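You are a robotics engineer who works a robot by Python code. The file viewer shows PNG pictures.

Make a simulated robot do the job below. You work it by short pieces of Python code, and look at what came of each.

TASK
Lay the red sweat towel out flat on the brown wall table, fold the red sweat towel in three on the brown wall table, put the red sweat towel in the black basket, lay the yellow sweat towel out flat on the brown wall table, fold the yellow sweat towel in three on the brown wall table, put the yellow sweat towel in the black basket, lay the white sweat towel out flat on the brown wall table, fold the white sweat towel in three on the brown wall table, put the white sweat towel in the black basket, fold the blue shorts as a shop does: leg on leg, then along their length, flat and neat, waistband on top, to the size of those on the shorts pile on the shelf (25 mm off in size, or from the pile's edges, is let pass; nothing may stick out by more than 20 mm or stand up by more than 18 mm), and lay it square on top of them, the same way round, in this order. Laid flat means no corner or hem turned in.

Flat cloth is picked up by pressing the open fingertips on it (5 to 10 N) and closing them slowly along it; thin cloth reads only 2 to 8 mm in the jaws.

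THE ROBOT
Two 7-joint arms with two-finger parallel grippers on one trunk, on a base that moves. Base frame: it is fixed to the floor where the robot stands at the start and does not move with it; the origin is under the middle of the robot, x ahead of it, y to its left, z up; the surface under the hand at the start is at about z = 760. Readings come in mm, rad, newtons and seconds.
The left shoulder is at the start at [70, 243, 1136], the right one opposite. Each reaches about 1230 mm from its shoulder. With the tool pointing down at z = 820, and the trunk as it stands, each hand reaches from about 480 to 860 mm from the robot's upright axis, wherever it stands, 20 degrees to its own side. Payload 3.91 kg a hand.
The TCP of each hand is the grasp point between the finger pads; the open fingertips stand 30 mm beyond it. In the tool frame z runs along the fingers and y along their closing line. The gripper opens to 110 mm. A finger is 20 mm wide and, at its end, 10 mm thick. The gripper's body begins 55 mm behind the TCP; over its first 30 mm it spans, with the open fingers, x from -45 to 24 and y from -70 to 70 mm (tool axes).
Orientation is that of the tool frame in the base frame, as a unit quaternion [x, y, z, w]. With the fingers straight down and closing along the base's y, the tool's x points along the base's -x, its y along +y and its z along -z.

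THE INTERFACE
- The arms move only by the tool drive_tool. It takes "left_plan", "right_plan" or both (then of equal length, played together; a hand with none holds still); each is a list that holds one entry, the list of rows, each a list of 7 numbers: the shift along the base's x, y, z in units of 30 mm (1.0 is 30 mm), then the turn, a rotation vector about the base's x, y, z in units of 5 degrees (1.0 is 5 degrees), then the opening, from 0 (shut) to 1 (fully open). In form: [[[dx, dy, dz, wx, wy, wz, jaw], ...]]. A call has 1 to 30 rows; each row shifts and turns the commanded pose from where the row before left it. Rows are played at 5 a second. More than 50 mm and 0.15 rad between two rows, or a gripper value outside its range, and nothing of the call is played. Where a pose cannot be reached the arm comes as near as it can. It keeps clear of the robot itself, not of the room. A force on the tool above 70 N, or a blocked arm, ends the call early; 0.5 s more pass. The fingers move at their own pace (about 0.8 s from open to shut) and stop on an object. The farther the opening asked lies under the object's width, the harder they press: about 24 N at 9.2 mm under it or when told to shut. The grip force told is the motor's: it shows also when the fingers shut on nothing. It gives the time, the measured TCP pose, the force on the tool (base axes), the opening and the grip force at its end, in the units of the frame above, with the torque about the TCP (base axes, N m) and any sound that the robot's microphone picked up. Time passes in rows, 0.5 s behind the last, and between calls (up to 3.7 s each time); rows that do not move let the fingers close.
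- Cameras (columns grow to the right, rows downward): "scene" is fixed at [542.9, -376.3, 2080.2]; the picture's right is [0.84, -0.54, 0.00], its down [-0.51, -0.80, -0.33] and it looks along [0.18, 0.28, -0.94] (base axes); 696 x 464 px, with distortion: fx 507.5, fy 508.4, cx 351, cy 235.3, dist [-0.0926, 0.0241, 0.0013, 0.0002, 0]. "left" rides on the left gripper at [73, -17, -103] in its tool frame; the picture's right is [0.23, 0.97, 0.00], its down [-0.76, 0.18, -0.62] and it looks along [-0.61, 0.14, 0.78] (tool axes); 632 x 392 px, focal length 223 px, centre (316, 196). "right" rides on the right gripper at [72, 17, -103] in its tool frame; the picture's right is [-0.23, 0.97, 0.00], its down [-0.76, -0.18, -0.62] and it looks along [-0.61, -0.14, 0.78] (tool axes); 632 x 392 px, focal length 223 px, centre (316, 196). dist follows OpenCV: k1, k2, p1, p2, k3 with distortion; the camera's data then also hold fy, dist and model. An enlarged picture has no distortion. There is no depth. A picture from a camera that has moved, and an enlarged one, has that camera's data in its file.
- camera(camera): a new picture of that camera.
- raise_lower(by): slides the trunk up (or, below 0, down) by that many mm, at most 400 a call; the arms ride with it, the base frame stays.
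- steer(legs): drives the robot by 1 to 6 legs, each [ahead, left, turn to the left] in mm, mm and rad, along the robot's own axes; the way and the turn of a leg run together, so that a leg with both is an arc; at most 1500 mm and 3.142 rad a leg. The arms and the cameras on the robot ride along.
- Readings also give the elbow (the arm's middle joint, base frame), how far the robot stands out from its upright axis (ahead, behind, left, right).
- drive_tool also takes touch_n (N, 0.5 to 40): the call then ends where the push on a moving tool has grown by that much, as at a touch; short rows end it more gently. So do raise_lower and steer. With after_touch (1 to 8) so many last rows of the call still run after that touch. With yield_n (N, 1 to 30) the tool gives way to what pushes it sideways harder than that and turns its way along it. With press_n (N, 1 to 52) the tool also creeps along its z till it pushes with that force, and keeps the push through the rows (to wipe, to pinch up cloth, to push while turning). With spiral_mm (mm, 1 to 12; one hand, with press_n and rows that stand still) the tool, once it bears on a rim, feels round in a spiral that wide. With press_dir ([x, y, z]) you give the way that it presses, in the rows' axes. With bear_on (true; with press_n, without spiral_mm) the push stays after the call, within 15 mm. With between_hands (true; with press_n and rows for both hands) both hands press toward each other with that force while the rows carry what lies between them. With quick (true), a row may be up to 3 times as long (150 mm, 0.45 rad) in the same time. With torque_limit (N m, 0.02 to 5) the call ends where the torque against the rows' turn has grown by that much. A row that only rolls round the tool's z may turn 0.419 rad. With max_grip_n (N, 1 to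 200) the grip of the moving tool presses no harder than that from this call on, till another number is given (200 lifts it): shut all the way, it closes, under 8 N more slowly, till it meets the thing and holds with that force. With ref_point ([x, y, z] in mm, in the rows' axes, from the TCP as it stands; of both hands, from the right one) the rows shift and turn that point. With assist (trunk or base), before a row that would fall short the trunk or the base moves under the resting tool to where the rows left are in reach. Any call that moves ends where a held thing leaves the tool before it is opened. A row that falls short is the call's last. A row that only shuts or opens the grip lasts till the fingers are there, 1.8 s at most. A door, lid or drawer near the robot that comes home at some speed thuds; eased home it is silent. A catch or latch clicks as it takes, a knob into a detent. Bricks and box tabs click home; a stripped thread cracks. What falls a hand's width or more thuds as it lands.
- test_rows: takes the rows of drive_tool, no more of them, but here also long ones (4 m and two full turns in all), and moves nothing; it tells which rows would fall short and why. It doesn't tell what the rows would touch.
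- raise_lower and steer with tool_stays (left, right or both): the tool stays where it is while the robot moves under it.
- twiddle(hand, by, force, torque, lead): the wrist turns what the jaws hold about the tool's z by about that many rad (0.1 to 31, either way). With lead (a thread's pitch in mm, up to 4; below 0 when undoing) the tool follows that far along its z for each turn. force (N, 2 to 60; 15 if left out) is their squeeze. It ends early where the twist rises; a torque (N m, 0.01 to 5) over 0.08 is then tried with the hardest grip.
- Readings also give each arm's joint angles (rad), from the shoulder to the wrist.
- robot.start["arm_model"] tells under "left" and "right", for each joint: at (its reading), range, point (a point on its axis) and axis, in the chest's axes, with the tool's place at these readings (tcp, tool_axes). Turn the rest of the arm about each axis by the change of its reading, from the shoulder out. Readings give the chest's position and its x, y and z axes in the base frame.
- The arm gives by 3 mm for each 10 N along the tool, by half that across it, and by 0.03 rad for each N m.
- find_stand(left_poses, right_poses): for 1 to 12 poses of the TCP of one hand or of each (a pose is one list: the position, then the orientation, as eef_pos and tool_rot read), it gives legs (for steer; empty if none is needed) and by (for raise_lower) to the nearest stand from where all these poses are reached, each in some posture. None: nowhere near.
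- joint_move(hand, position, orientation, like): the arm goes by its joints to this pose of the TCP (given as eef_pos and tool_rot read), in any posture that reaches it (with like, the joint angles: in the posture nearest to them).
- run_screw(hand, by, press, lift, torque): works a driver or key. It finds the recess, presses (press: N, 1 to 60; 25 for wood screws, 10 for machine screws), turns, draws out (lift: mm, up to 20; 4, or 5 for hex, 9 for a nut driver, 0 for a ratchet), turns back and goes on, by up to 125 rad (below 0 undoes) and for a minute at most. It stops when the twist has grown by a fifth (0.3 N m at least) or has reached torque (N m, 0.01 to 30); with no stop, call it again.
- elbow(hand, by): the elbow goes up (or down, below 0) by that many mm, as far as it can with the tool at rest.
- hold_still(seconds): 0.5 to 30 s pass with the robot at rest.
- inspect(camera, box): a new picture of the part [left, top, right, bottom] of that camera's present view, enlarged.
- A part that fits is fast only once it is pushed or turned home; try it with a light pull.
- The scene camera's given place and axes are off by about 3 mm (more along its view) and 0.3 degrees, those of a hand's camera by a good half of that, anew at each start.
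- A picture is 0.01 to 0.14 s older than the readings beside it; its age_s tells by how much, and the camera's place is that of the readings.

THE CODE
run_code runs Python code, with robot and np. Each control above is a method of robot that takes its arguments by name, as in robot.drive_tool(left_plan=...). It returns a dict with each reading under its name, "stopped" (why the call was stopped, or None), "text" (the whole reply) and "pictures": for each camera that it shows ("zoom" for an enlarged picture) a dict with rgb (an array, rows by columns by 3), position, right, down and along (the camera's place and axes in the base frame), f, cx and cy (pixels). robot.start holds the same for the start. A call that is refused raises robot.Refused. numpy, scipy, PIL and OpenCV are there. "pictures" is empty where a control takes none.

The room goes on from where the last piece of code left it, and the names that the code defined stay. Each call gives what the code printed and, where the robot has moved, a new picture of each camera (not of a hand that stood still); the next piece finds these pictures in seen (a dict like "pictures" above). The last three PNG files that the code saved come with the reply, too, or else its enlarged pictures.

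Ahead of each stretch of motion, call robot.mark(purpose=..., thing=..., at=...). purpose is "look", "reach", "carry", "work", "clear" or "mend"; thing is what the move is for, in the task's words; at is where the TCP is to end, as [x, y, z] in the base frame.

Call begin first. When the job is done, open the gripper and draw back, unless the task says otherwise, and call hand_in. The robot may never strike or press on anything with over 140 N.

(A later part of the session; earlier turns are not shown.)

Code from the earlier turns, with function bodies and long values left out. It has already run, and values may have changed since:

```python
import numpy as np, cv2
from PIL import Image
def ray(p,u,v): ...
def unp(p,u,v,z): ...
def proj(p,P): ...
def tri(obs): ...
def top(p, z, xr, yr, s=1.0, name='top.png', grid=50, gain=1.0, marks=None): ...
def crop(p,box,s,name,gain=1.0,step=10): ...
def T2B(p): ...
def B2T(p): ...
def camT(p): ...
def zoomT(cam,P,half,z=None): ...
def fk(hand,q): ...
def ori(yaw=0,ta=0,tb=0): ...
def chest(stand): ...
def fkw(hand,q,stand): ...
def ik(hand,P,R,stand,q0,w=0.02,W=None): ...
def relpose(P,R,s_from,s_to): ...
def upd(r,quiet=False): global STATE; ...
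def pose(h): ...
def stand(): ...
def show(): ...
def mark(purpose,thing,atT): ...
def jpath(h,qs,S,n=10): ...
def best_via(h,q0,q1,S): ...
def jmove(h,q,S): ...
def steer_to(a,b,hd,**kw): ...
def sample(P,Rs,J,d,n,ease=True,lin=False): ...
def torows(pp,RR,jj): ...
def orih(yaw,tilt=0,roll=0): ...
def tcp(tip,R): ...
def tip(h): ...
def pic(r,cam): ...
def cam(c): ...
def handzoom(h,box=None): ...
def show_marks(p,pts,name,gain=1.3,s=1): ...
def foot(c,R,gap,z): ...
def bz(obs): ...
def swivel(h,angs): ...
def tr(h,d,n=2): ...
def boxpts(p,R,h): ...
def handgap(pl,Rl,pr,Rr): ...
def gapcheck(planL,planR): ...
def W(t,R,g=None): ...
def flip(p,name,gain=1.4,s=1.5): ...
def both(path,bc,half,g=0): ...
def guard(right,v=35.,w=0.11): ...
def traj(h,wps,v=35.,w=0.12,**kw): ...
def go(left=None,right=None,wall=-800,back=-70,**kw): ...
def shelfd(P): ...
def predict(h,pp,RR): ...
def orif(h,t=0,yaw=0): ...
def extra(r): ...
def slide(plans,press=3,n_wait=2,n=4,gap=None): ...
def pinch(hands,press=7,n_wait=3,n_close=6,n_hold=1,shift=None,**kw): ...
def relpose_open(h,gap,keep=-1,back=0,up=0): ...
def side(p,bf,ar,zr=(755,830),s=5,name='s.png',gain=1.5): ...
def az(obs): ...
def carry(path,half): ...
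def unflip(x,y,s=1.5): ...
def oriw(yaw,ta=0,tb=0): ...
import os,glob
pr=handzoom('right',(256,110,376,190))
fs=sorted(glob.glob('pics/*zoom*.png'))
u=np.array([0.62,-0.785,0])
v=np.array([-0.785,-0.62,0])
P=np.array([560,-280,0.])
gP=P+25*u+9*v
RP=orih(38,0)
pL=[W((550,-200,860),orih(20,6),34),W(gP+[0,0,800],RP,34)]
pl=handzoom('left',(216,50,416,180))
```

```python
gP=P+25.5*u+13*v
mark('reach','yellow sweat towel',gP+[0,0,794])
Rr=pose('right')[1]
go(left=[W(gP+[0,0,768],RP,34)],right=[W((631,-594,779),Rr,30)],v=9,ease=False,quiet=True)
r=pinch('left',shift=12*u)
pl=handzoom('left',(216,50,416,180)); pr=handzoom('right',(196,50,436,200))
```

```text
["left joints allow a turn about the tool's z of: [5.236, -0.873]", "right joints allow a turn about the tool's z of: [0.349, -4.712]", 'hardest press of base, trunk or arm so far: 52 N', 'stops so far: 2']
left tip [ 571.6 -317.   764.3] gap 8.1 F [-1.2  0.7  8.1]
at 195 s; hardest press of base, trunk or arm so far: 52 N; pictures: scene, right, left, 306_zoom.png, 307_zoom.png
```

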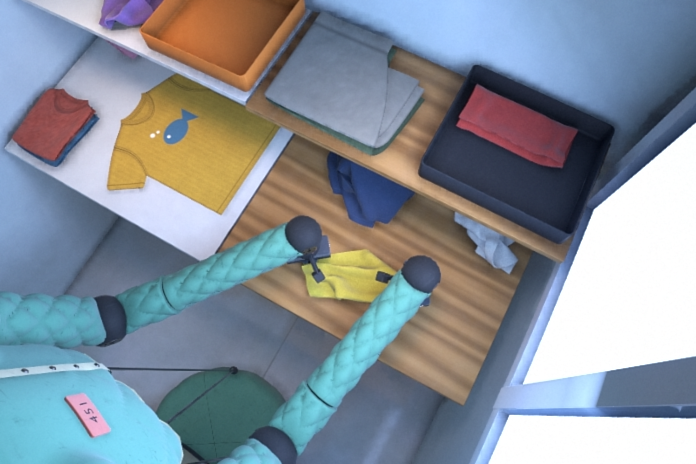

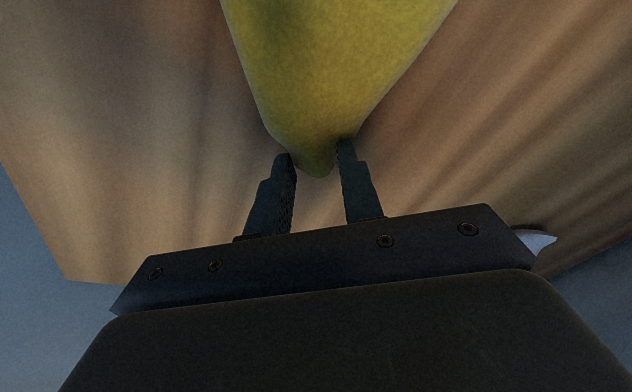

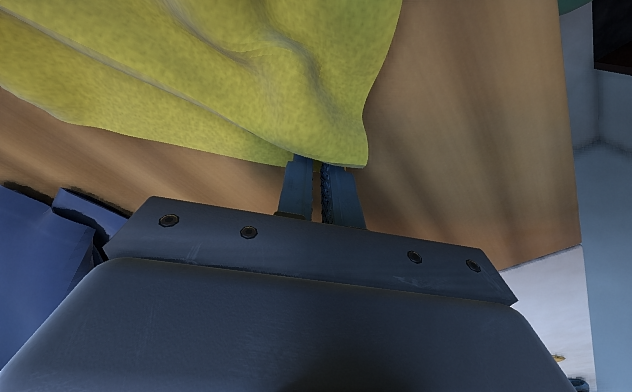

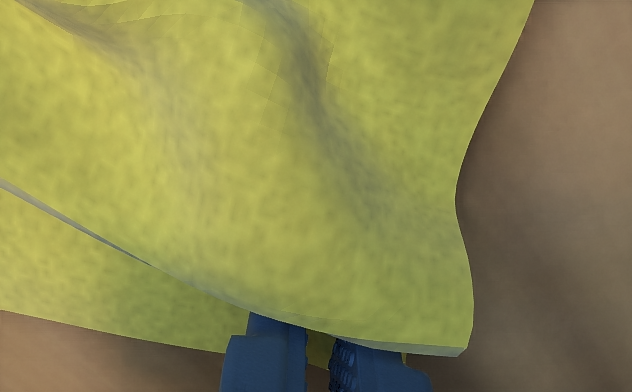

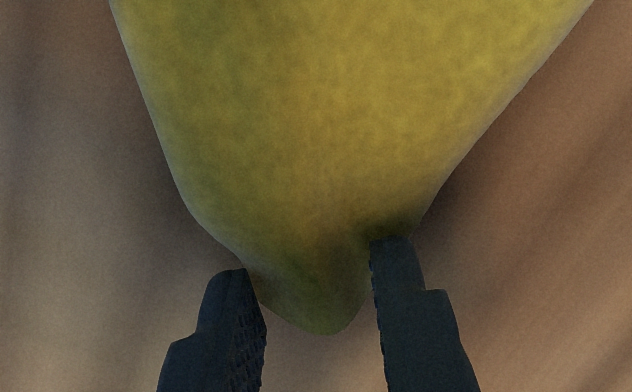

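```python
pL=[W((595,-305,890),oriw(38,15),0),W((665,-245,925),oriw(38,25),0),W((685,-150,835),oriw(42,18),0)]
pR=[W((625,-605,830),oriw(-45,5),34),W((560,-600,860),oriw(-10,5),34),W((510,-580,860),oriw(20,5),34)]
go(left=pL,right=pR,dry=True)
mark('work','yellow sweat towel',pL[-1][0])
r=go(left=pL,right=pR,v=24,tail=1)
z=zoomT('scene',(600,-370,770),105); top(z,768,(440,780),(-620,-120),2,'top.png',20)
```

```text
right arm reaches b -721 elbow a [118. 112. 101.  87.  72.  56.  43.  30.  19.   9.  -0.]
left q min [ 0.15  0.05 -0.59  1.68 -0.   -1.81  1.31] max [ 0.21  0.26 -0.41  1.92  0.14 -1.57  1.39] err [0. 0.] elbow end [193. 108. 952.] arm-shelf gap 81 lowest body z 865
right q min [-0.02 -0.03 -0.18  1.64 -0.03 -1.85 -0.16] max [ 0.16  0.36  0.08  2.01  0.35 -1.71  0.73] err [0. 0.] elbow end [  -0. -665.  956.] arm-shelf gap 89 lowest body z 864
rows 16
every row is in reach
t 199.4 stopped None stand [ -41.9 -231.6   -7.5 1466.2]
  l tcp [ 675.  -150.6  860.8] z [ 0.32  0.   -0.95] y [-0.63  0.74 -0.21] gap 3.6 g 24.0 F [-0.3  0.3  0. ] elb [187. 115. 952.] q [ 0.15  0.27 -0.4   1.82  0.13 -1.55  1.3 ]
  r tcp [ 507.  -580.6  887. ] z [ 0.09 -0.   -1.  ] y [-0.34  0.94 -0.03] gap 32.8 g 0.1 F [-0.  -0.1  0. ] elb [   1. -667.  956.] q [-0.02  0.36 -0.2   2.01  0.34 -1.8  -0.15]
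["left joints allow a turn about the tool's z of: [5.76, -1.396]", "right joints allow a turn about the tool's z of: [1.571, -3.491]", 'hardest press of base, trunk or arm so far: 52 N', 'stops so far: 2']
at 199 s; hardest press of base, trunk or arm so far: 52 N; pictures: scene, right, left, top.png
```

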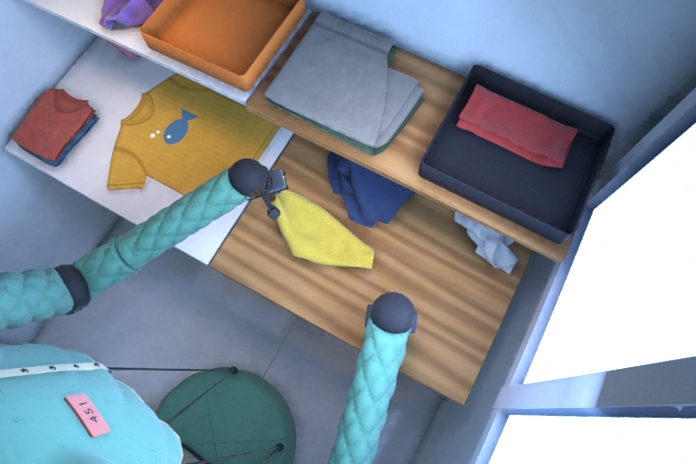

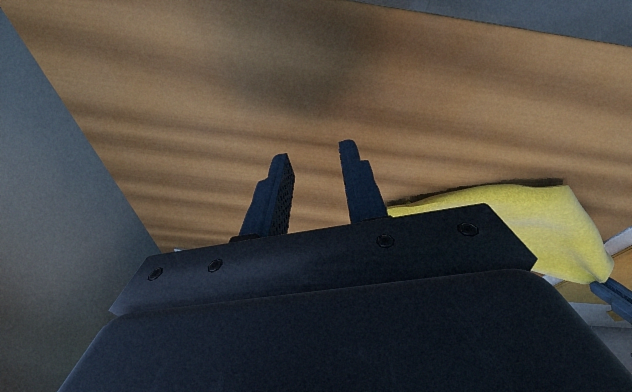

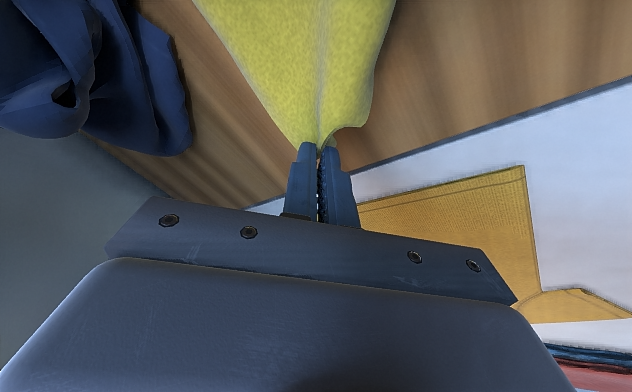

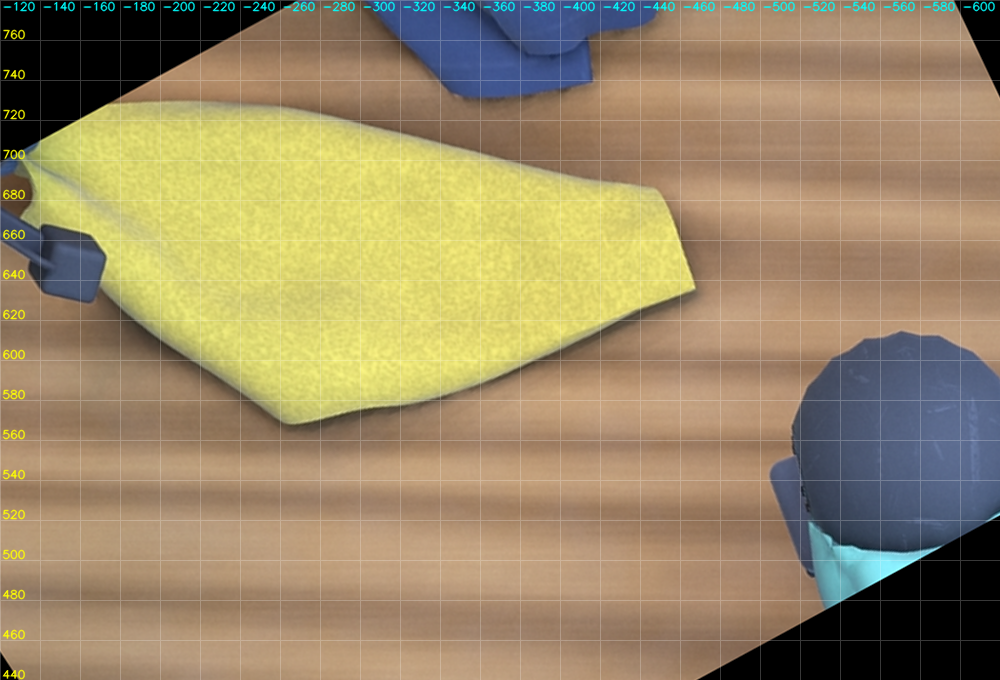

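```python
pr=handzoom('right',(440,150,632,290)); flip(pr,'r.png',1.1,1.5)
z=zoomT('scene',(610,-300,770),60); top(z,768,(540,740),(-480,-140),3,'top.png',20)
```

```text
at 199 s; hardest press of base, trunk or arm so far: 52 N; pictures: r.png, top.png
```

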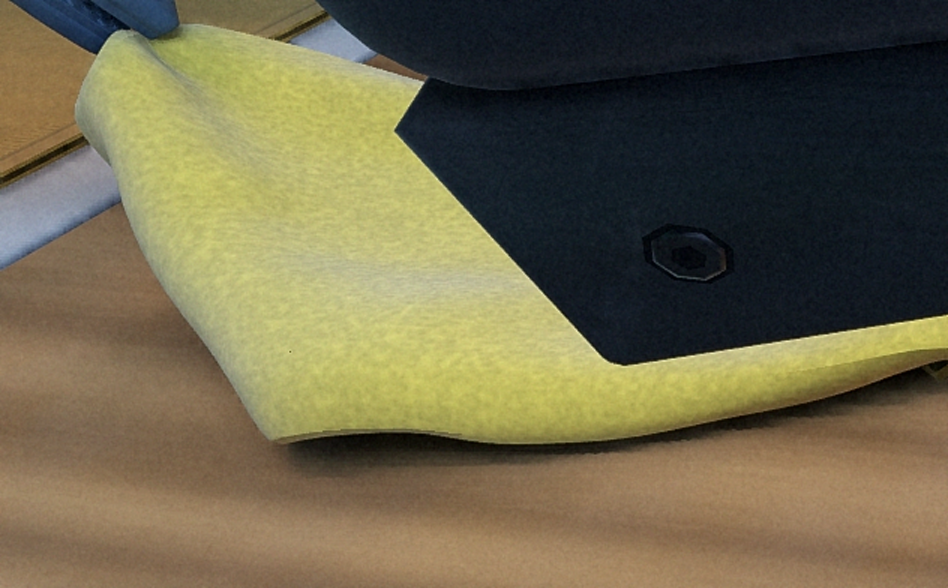

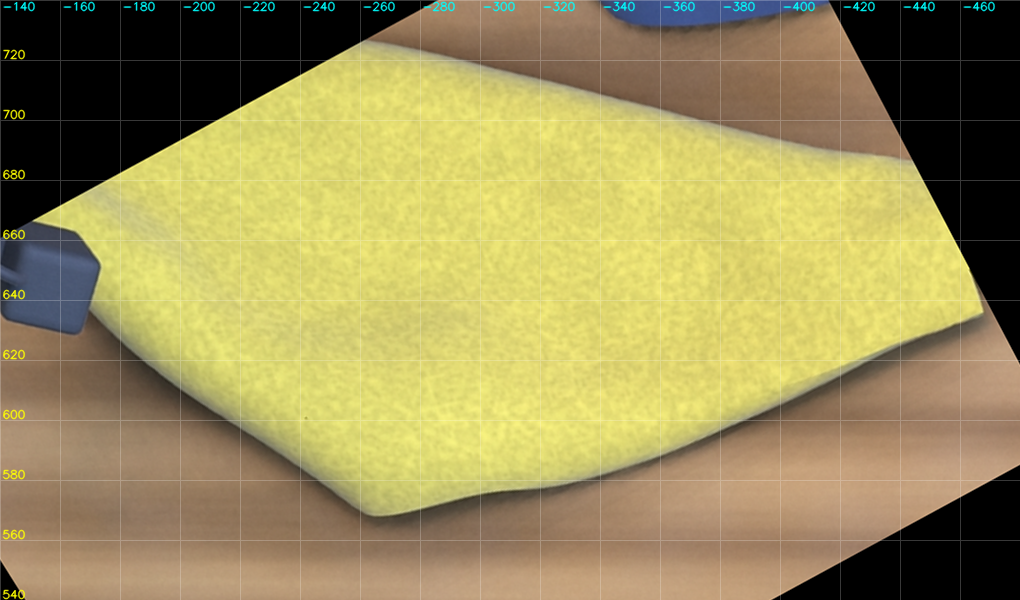

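```python
Y1=np.array([636,-467,0.]); u=np.array([-0.36,0.93,0]); v=np.array([0.93,0.36,0])
gY=Y1+24*u+15*v; RY=orih(21,0)
pR=[W((590,-490,830),RY,34),W(gY+[0,0,790],RY,34)]
mark('reach','yellow sweat towel',pR[-1][0])
r=go(right=pR,v=28)
pr=handzoom('right',(216,60,416,190)); show_marks(pr,foot(gY,RY,34,766),'r.png',1.2,1.3)
```

```text
t 202.4 stopped None stand [ -41.9 -231.6   -7.5 1466.1]
  l tcp [ 675.2 -149.6  860.8] z [ 0.32  0.   -0.95] y [-0.63  0.74 -0.21] gap 3.6 g 24.5 F [-0.3  0.1  0. ] elb [187. 115. 952.] q [ 0.15  0.27 -0.4   1.82  0.13 -1.56  1.3 ]
  r tcp [ 641.  -439.8  816.4] z [ 0. -0. -1.] y [-0.36  0.93 -0.  ] gap 32.8 g 0.1 F [-0.  -0.1  0.1] elb [ 147. -569.  953.] q [ 0.24  0.15 -0.41  1.61  0.22 -1.75 -0.08]
["right joints allow a turn about the tool's z of: [1.222, -3.491]", 'hardest press of base, trunk or arm so far: 52 N', 'stops so far: 2']
at 202 s; hardest press of base, trunk or arm so far: 52 N; pictures: scene, right, r.png
```

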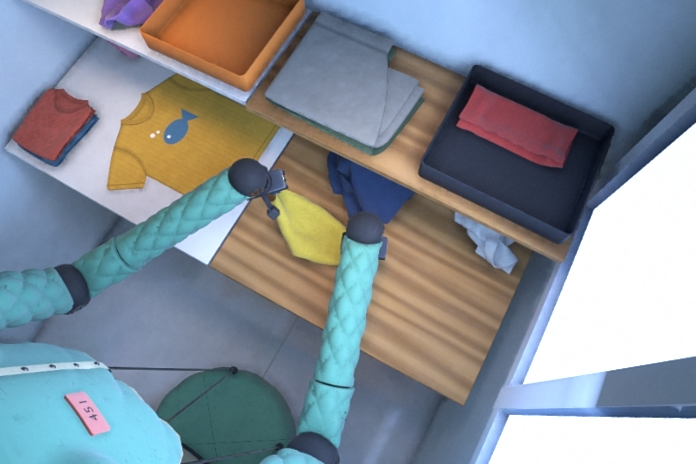

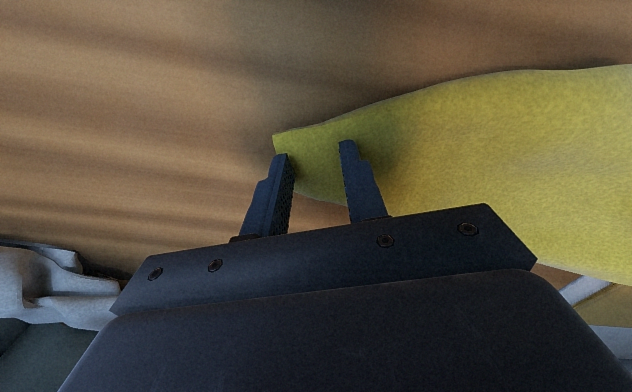

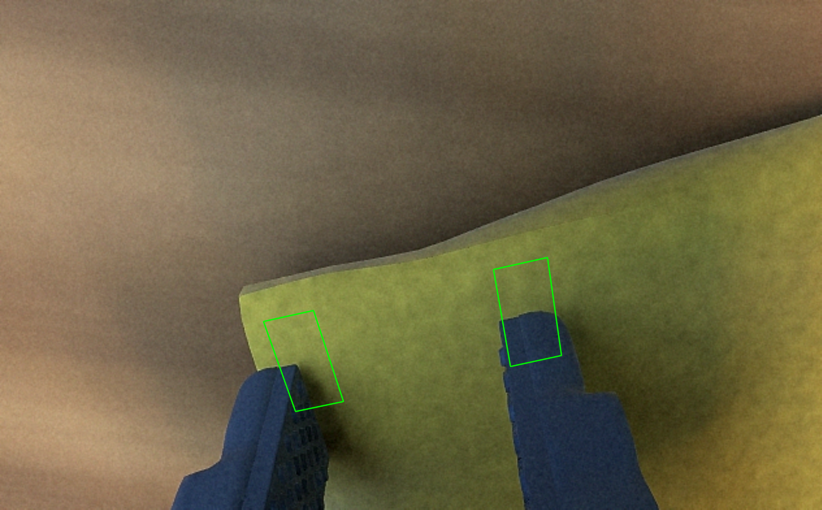

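```python
gY=gY-1*u-2*v
mark('reach','yellow sweat towel',gY+[0,0,794])
go(right=[W(gY+[0,0,767],RY,34)],v=9,ease=False,quiet=True)
r=pinch('right',shift=12*u)
print(np.linalg.norm(tip('left')-tip('right')))
pr=handzoom('right',(216,60,416,190))
```

```text
["right joints allow a turn about the tool's z of: [1.222, -3.491]", 'hardest press of base, trunk or arm so far: 52 N', 'stops so far: 2']
right tip [ 636.3 -430.8  770. ] gap 7.3 F [ 0.4 -1.9  7. ]
292.013351384052
at 206 s; hardest press of base, trunk or arm so far: 52 N; pictures: scene, right, 322_zoom.png
```

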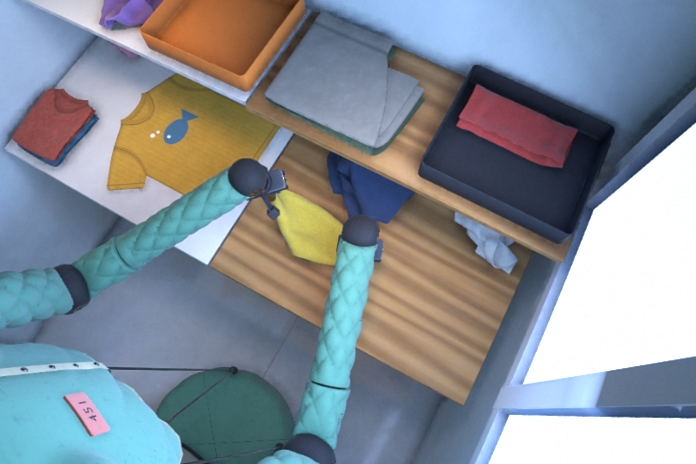

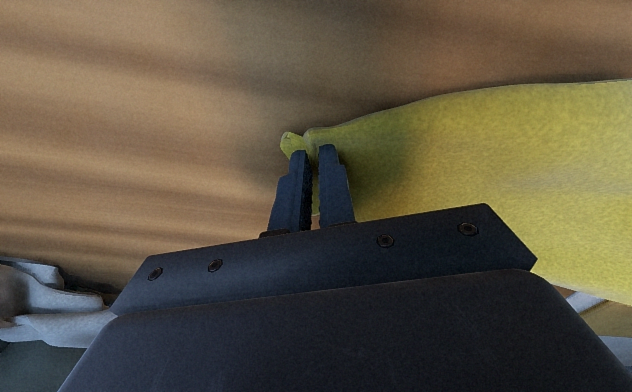

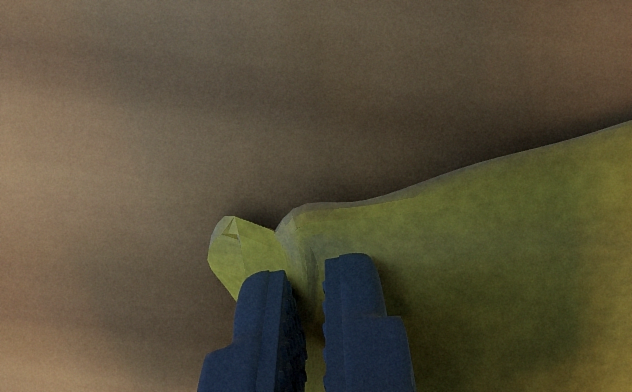

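```python
pL=[W((640,-190,900),oriw(30,20),0),W((530,-270,1015),oriw(15,28),0)]
pR=[W((610,-475,880),oriw(15,12),0),W((530,-560,1015),oriw(5,28),0)]
go(left=pL,right=pR,dry=True)
mark('work','yellow sweat towel',pR[-1][0])
r=go(left=pL,right=pR,v=28,tail=2)
z=zoomT('scene',(520,-420,900),105)
```

```text
right arm reaches b -682 elbow a [124. 108.  92.  75.  57.  37.  15.  -9.]
left q min [ 0.16  0.26 -0.75  1.81 -0.05 -1.9   1.15] max [ 0.19  0.29 -0.42  2.25  0.13 -1.58  1.29] err [0. 0.] elbow end [203. 104. 954.] arm-shelf gap 84 lowest body z 902
right q min [-0.05  0.16 -0.4   1.62  0.2  -1.75 -0.08] max [ 0.21  0.28 -0.1   2.3   0.25 -1.71  0.07] err [0. 0.] elbow end [  -9. -628.  944.] arm-shelf gap 89 lowest body z 866
rows 11
every row is in reach
t 209.9 stopped None stand [ -41.9 -231.6   -7.5 1466.2]
  l tcp [ 515.7 -270.7 1038.9] z [ 0.47 -0.   -0.88] y [-0.23  0.97 -0.13] gap 3.4 g 23.9 F [-0.6  0.2  0.4] elb [203. 109. 955.] q [ 0.19  0.29 -0.74  2.27 -0.05 -1.89  1.15]
  r tcp [ 514.  -559.4 1037.9] z [ 0.46  0.   -0.89] y [-0.08  1.   -0.04] gap 2.5 g 23.9 F [-0.2  0.2 -0.1] elb [  -5. -630.  944.] q [-0.04  0.28 -0.11  2.3   0.25 -1.72  0.08]
["left joints allow a turn about the tool's z of: [5.76, -1.396]", "right joints allow a turn about the tool's z of: [1.047, -4.014]", 'hardest press of base, trunk or arm so far: 52 N', 'stops so far: 2']
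at 211 s; hardest press of base, trunk or arm so far: 52 N; pictures: scene, right, left, 327_zoom.png
```

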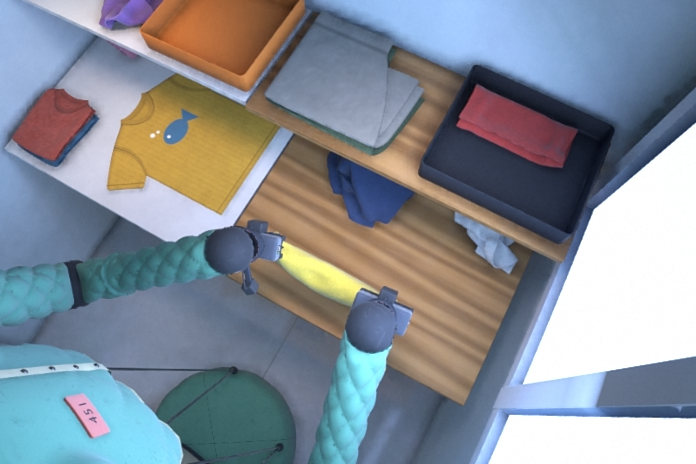

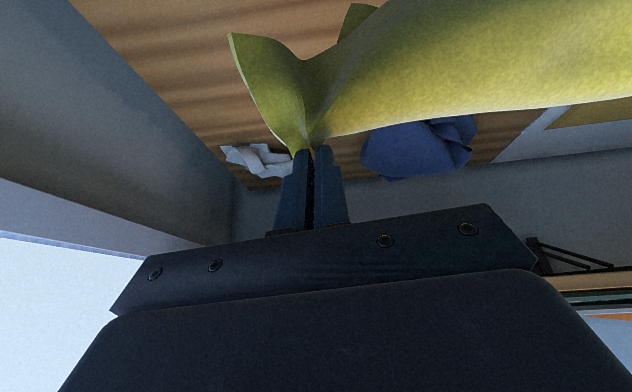

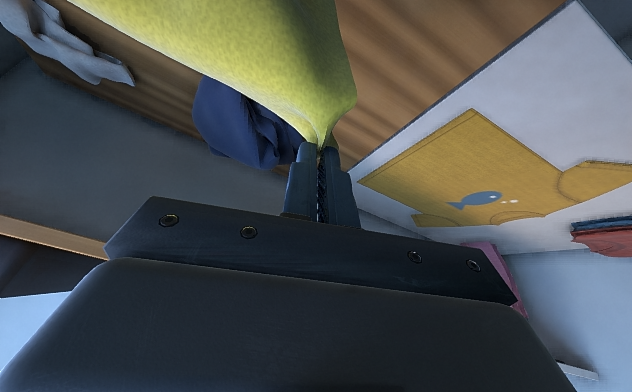

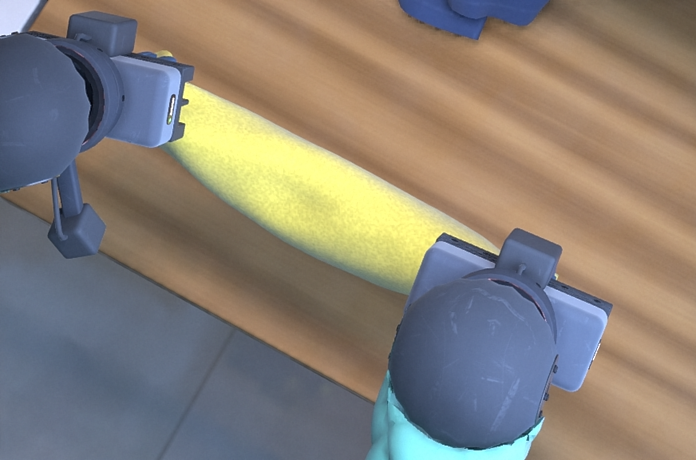

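```python
path=[(485,1000,22),(510,950,20),(610,850,20),(690,795,22),(705,782,22)]
pL=[W((a,-275,z),oriw(12,t),0) for a,z,t in path]; pR=[W((a,-566,z),oriw(5,t),0) for a,z,t in path]
go(left=pL,right=pR,dry=True)
mark('work','yellow sweat towel',pR[-1][0])
r=go(left=pL,right=pR,v=26,tail=1,back=-75)
z=zoomT('scene',(600,-420,770),105); top(z,768,(430,780),(-660,-200),2.1,'top.png',20)
```

```text
right arm reaches b -692 elbow a [-37. -37. -28. -17.  -1.  19.  40.  62.  86. 109.]
left q min [ 0.14  0.23 -0.77  1.6  -0.05 -1.96  1.03] max [ 0.3   0.28 -0.69  2.28  0.09 -1.41  1.15] err [0. 0.] elbow end [255.  77. 967.] arm-shelf gap 106 lowest body z 847
right q min [-0.1   0.2  -0.2   1.59  0.2  -1.79 -0.01] max [ 0.17  0.31 -0.08  2.34  0.28 -1.34  0.08] err [0. 0.] elbow end [ 109. -596.  948.] arm-shelf gap 106 lowest body z 850
rows 13
every row is in reach
t 215.0 stopped None stand [ -41.9 -231.6   -7.5 1466.3]
  l tcp [ 693.4 -275.3  807.4] z [ 0.38  0.   -0.93] y [-0.19  0.98 -0.08] gap 3.4 g 23.9 F [-0.8  0.1  0.6] elb [253.  79. 966.] q [ 0.29  0.24 -0.68  1.61  0.08 -1.41  1.02]
  r tcp [ 691.9 -564.8  806.4] z [ 0.37 -0.   -0.93] y [-0.08  1.   -0.03] gap 2.5 g 23.6 F [-0.2  0.1  0.1] elb [ 111. -600.  949.] q [ 0.18  0.2  -0.22  1.6   0.2  -1.34  0.01]
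["left joints allow a turn about the tool's z of: [5.236, -1.396]", "right joints allow a turn about the tool's z of: [1.047, -4.538]", 'hardest press of base, trunk or arm so far: 52 N', 'stops so far: 2']
at 215 s; hardest press of base, trunk or arm so far: 52 N; pictures: scene, right, left, top.png
```

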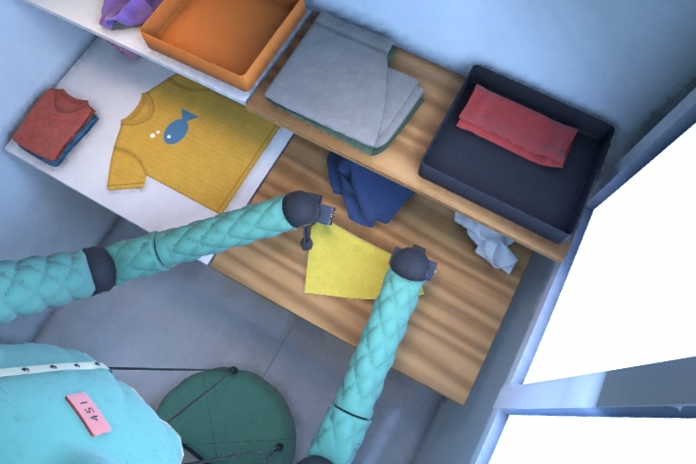

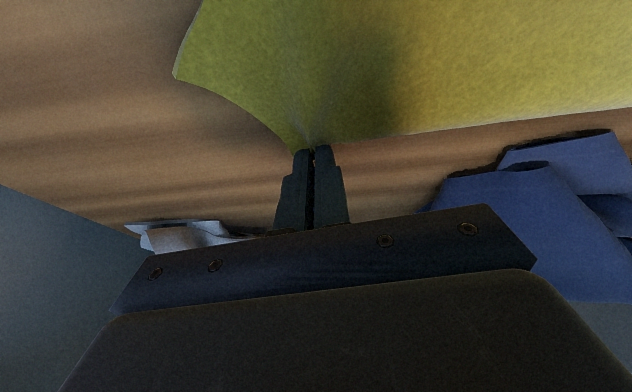

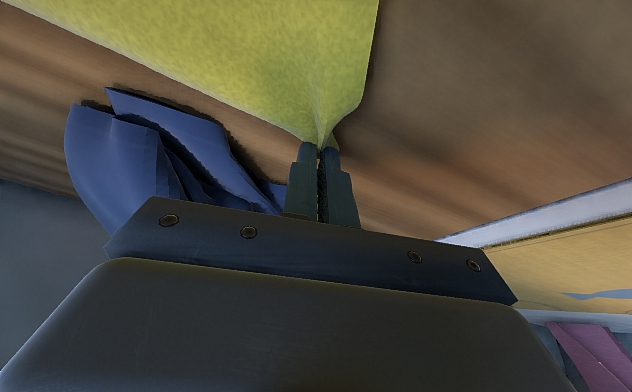

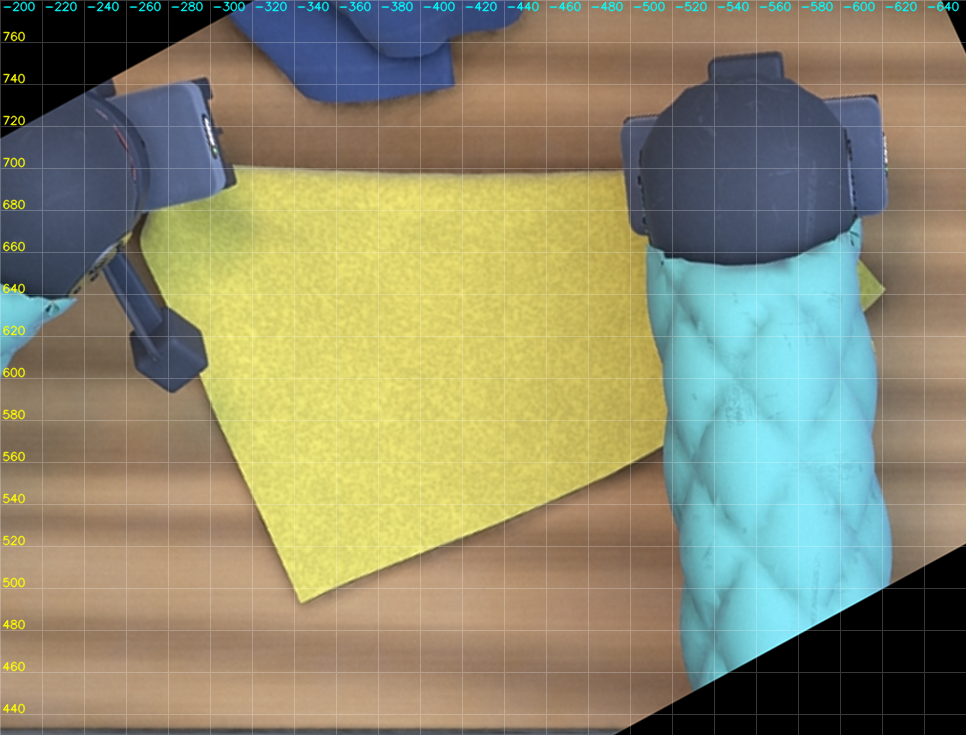

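```python
def boxpts(p,R,h):
    G=lambda xs,ys,zs: np.stack(np.meshgrid(xs,ys,zs,indexing='ij'),-1).reshape(-1,3)
    g=G(np.linspace(-45,24,8),np.linspace(-62,62,13),np.linspace(-110,-55,7))
    c=G(np.linspace(58,100,5),np.linspace(-18,18,4)+(17 if h=='right' else -17),np.linspace(-135,-92,5))
    d=G(np.linspace(-80,-45,4),np.linspace(-20,20,4),np.linspace(-145,-95,5))
    w=G(np.linspace(-42,42,7),np.linspace(-42,42,7),np.linspace(-240,-110,10))
    return p+np.r_[g,c,d,w]@R.T
Q=np.array([493,-343,0.]); u=np.array([0.37,-0.93,0]); v=np.array([0.93,0.37,0])
RQ=orih(22,15); gQ=Q+24*u+19*v
pL=[W((703,-274,782),oriw(14,14),0),W((700,-272,782),oriw(20,8),0),W((700,-272,782),oriw(20,8),0)]
pR=[W((700,-566,805),oriw(6,20),34),W((570,-470,835),orih(15,15),34),W(gQ+[0,0,788],RQ,34)]
gapcheck(pL,pR); go(left=pL,right=pR,dry=True)
mark('clear','yellow sweat towel',pR[0][0])
go(right=[W((703,-565,781),pose('right')[1],32)],n=3,ease=False,quiet=True)
mark('reach','yellow sweat towel',pR[-1][0])
r=go(left=pL,right=pR,v=28)
pr=handzoom('right',(216,60,416,190)); show_marks(pr,foot(gQ,RQ,34,765),'r.png',1.2,1.3)
```

```text
hand gaps [163, 163, 163, 157, 144, 131, 119, 95, 76, 64, 57, 58, 46, 37, 34]
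right arm reaches b -667 elbow a [113.  97.  73.  47.  28.  16.   4.  -5. -11.]
left q min [ 0.3   0.16 -0.68  1.53  0.11 -1.6   1.01] max [ 0.33  0.22 -0.6   1.59  0.23 -1.44  1.06] err [0. 0.] elbow end [271.  42. 969.] arm-shelf gap 62 lowest body z 850
right q min [-0.06  0.18 -0.46  1.6   0.14 -1.6  -0.03] max [ 0.18  0.24 -0.21  1.96  0.25 -1.36 -0.  ] err [0. 0.] elbow end [ -11. -559.  930.] arm-shelf gap 90 lowest body z 858
rows 12
every row is in reach
["right joints allow a turn about the tool's z of: [1.047, -4.538]", 'hardest press of base, trunk or arm so far: 52 N', 'stops so far: 2']
t 219.7 stopped None stand [ -41.9 -231.6   -7.5 1466.3]
  l tcp [ 695.3 -272.1  809.3] z [ 0.14  0.   -0.99] y [-0.33  0.94 -0.04] gap 3.4 g 23.8 F [-0.3 -0.2 -0.1] elb [271.  49. 970.] q [ 0.33  0.18 -0.6   1.54  0.23 -1.6   1.06]
  r tcp [ 511.1 -360.8  813.7] z [ 0.23  0.09 -0.97] y [-0.38  0.93 -0.  ] gap 34.7 g 0.1 F [-0.1 -0.   0.2] elb [  -9. -551.  928.] q [-0.06  0.16 -0.46  1.92  0.11 -1.53 -0.02]
["left joints allow a turn about the tool's z of: [4.712, -1.396]", "right joints allow a turn about the tool's z of: [0.873, -4.712]", 'hardest press of base, trunk or arm so far: 52 N', 'stops so far: 2']
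at 220 s; hardest press of base, trunk or arm so far: 52 N; pictures: scene, right, left, r.png
```

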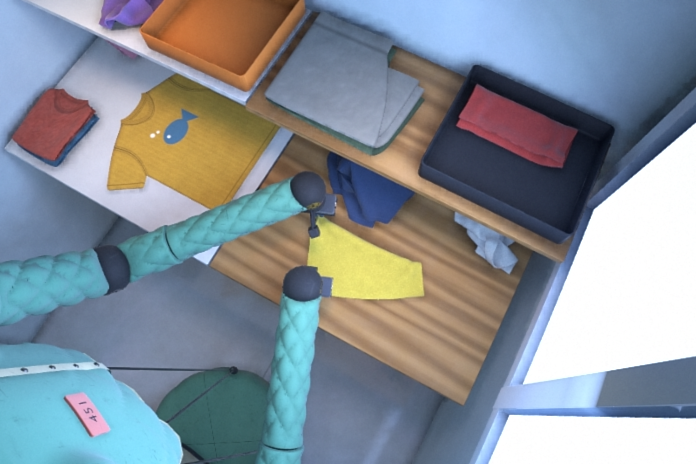

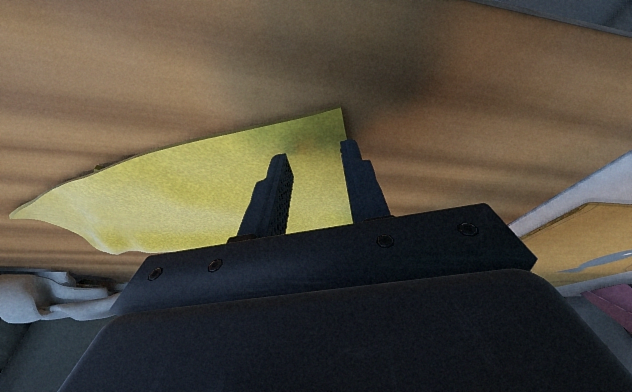

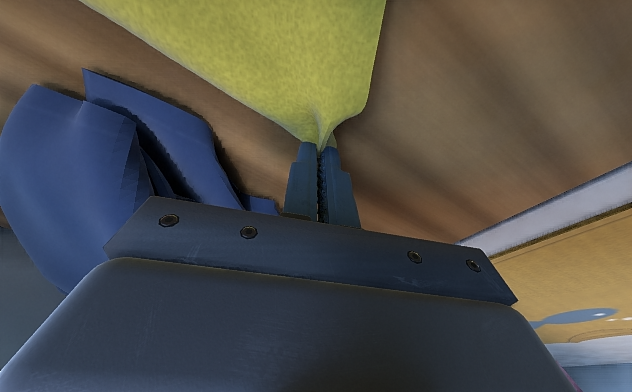

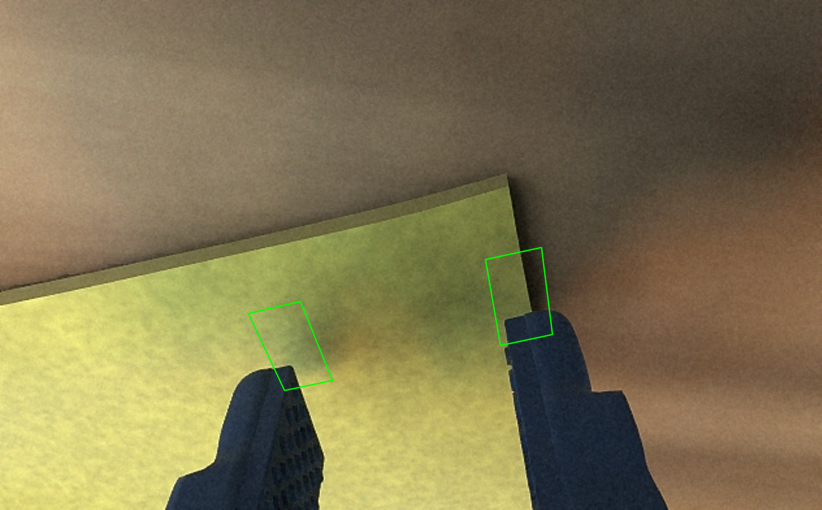

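```python
gQ=gQ+1.5*u-3*v
mark('reach','yellow sweat towel',gQ+[0,0,795])
go(right=[W(gQ+[0,0,768],RQ,34)],v=9,ease=False,quiet=True)
r=pinch('right',shift=10*u)
print(np.linalg.norm(tip('left')-tip('right')))
def pair(c,z,ang,half,Rl,Rr,g=0):
    """tips at centre c +- half along the direction ang (deg from +a toward +b); left hand on the + side"""
    d=np.array([np.cos(np.radians(ang)),np.sin(np.radians(ang)),0]); C=np.array([c[0],c[1],z])
    return W(C+half*d,Rl,g),W(C-half*d,Rr,g)
seq=[pair((600,-370),900,20,103,oriw(15,18),oriw(15,18)),pair((590,-500),1070,8,103,oriw(5,28),oriw(5,22)),pair((590,-600),1085,0,103,oriw(0,30),oriw(0,22)),
     pair((590,-560),1010,0,103,oriw(0,25),oriw(0,20)),pair((590,-420),870,0,103,oriw(0,15),oriw(0,15)),pair((590,-310),790,0,103,oriw(0,10),oriw(0,12)),pair((590,-280),770,0,103,oriw(0,8),oriw(0,12))]
pL=[s[0] for s in seq]; pR=[s[1] for s in seq]
go(left=pL,right=pR,dry=True); gapcheck(pL,pR)
```

```text
["right joints allow a turn about the tool's z of: [0.873, -4.712]", 'hardest press of base, trunk or arm so far: 52 N', 'stops so far: 2']
right tip [ 519.9 -369.5  765.6] gap 3.1 F [-1.1  2.1  7.5]
204.83374455225567
right arm reaches b -705 elbow a [-20. -23. -22. -19. -14.  -6.   6.  18.  27.  29.  25.  23.  14.  -9.
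 -23. -31. -37. -41. -44. -45. -45. -44. -41. -38. -36.]
left q min [ 0.33 -0.19 -0.92  1.51 -0.01 -1.87  0.81] max [ 0.69  0.24 -0.61  1.77  0.32 -1.56  1.08] err [0. 0.] elbow end [294.  73. 983.] arm-shelf gap 47 lowest body z 851
right q min [-0.13  0.01 -0.52  1.88 -0.13 -2.   -0.02] max [ 0.02  0.31  0.02  2.42  0.38 -1.51  0.36] err [0. 0.] elbow end [ -36. -462.  925.] arm-shelf gap 242 lowest body z 848
rows 29
every row is in reach
hand gaps [40, 29, 25, 30, 37, 32, 29, 27, 31, 35, 28, 24, 23, 25, 33]
at 223 s; hardest press of base, trunk or arm so far: 52 N; pictures: scene, right
```

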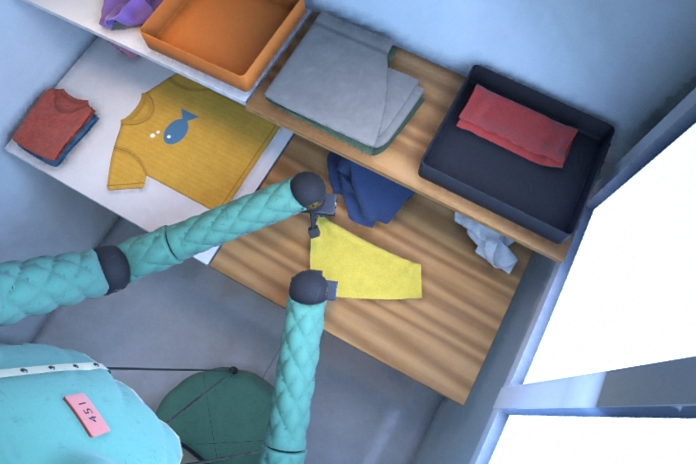

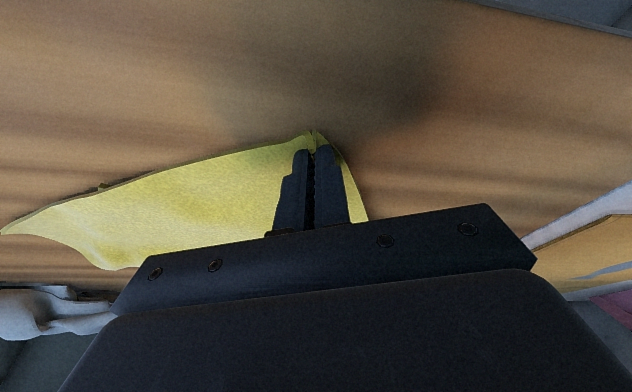

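```python
seq=[pair((600,-370),900,20,103,oriw(15,18),oriw(15,18)),pair((590,-510),1070,8,104,oriw(5,28),oriw(5,25)),pair((590,-625),1088,0,105,oriw(0,30),oriw(0,27))]
pL=[s[0] for s in seq]; pR=[s[1] for s in seq]
go(left=pL,right=pR,dry=True)
mark('work','yellow sweat towel',pR[-1][0])
r=go(left=pL,right=pR,v=28,tail=2)
z=zoomT('scene',(590,-620,950),105)
```

```text
right arm reaches b -700 elbow a [-20. -22. -22. -19. -16.  -9.   0.   8.  12.  10.   6.   1.]
left q min [ 0.33 -0.23 -0.92  1.45 -0.02 -1.86  1.05] max [ 0.71  0.17 -0.61  1.76  0.23 -1.61  1.08] err [0. 0.] elbow end [ 396. -195. 1088.] arm-shelf gap 47 lowest body z 871
right q min [-0.08  0.18 -0.44  1.92  0.05 -1.94 -0.02] max [-0.02  0.27  0.12  2.44  0.37 -1.51  0.08] err [0. 0.] elbow end [   1. -629.  945.] arm-shelf gap 241 lowest body z 855
rows 17
every row is in reach
t 228.7 stopped None stand [ -41.9 -231.6   -7.5 1465.7]
  l tcp [ 680.1 -625.3 1112.3] z [ 0.5  -0.   -0.86] y [0. 1. 0.] gap 3.4 g 23.9 F [-1.   0.4  0.3] elb [ 400. -190. 1088.] q [ 0.72 -0.21 -0.92  1.48 -0.02 -1.81  1.05]
  r tcp [ 471.4 -625.1 1112.3] z [ 0.45 -0.   -0.89] y [-0.  1. -0.] gap 3.1 g 23.5 F [ 0.5  0.1 -0.2] elb [   6. -630.  944.] q [-0.02  0.26  0.1   2.43  0.35 -1.92  0.04]
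["left joints allow a turn about the tool's z of: [4.887, -0.175]", "right joints allow a turn about the tool's z of: [1.047, -4.014]", 'hardest press of base, trunk or arm so far: 52 N', 'stops so far: 2']
at 230 s; hardest press of base, trunk or arm so far: 52 N; pictures: scene, right, left, 346_zoom.png
```

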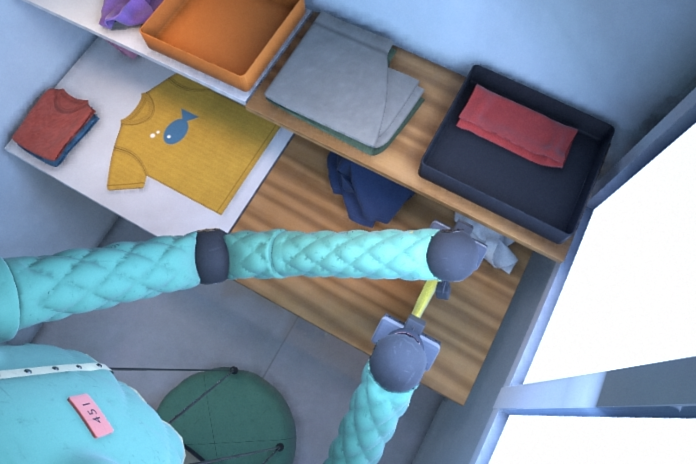

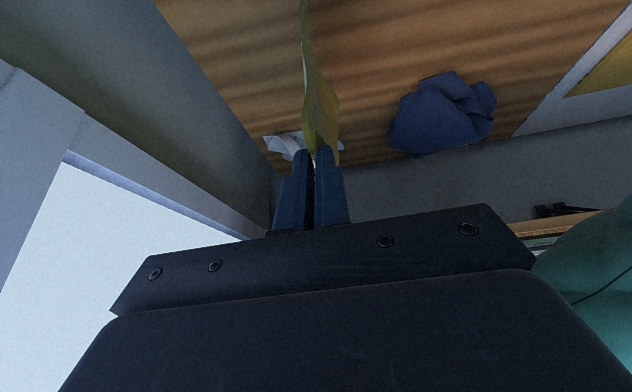

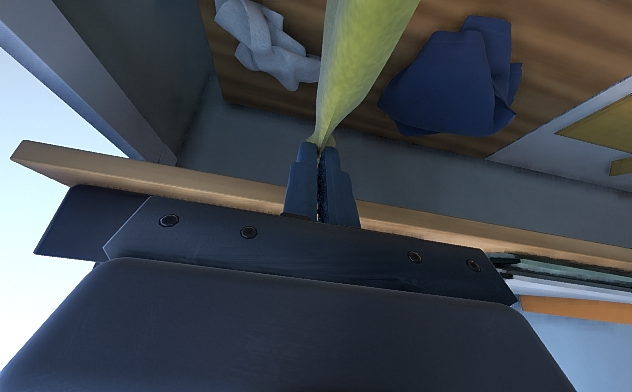

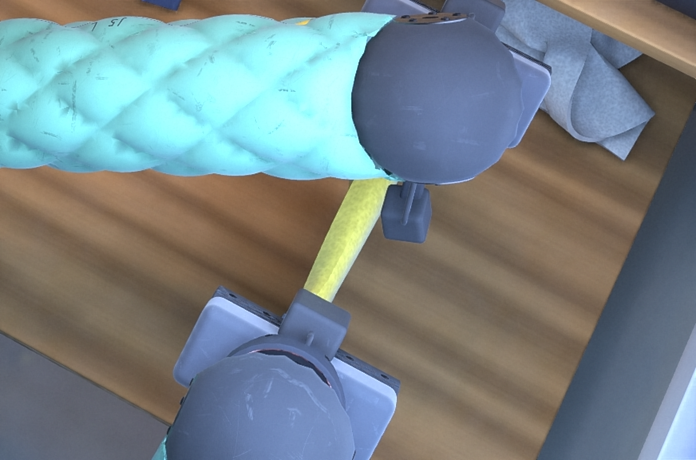

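```python
zsh=handzoom('left',(350,0,570,150)); zwh=handzoom('left',(190,0,350,100))
seq=[pair((590,-575),1030,0,105,oriw(0,26),oriw(0,22)),pair((588,-430),880,0,105,oriw(0,17),oriw(0,17)),pair((586,-320),792,0,105,oriw(0,12),oriw(0,14)),pair((585,-285),772,0,105,oriw(0,10),oriw(0,14))]
pL=[s[0] for s in seq]; pR=[s[1] for s in seq]
mark('work','yellow sweat towel',pR[-1][0])
r=go(left=pL,right=pR,v=25,tail=1)
z=zoomT('scene',(590,-420,770),105); top(z,765,(430,780),(-660,-200),2.1,'top.png',20)
Image.fromarray(np.clip(zsh['rgb'][::-1,::-1]*2.2,0,255).astype(np.uint8)).save('l.png')
```

```text
t 236.4 stopped None stand [ -41.9 -231.6   -7.5 1465.5]
  l tcp [ 684.9 -283.2  800.2] z [ 0.18 -0.   -0.98] y [-0.  1. -0.] gap 3.4 g 24.0 F [-1.1 -0.1  1.1] elb [292.  78. 982.] q [ 0.37  0.25 -0.74  1.55  0.29 -1.54  0.83]
  r tcp [ 472.6 -285.6  798.6] z [ 0.24 -0.   -0.97] y [-0.  1. -0.] gap 2.8 g 23.3 F [ 0.8 -0.1  0.4] elb [ -57. -443.  927.] q [-0.17 -0.03 -0.48  1.9  -0.19 -1.52  0.3 ]
["left joints allow a turn about the tool's z of: [4.712, -1.745]", "right joints allow a turn about the tool's z of: [0.175, -5.236]", 'hardest press of base, trunk or arm so far: 52 N', 'stops so far: 2']
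at 236 s; hardest press of base, trunk or arm so far: 52 N; pictures: scene, right, left, top.png, l.png
```

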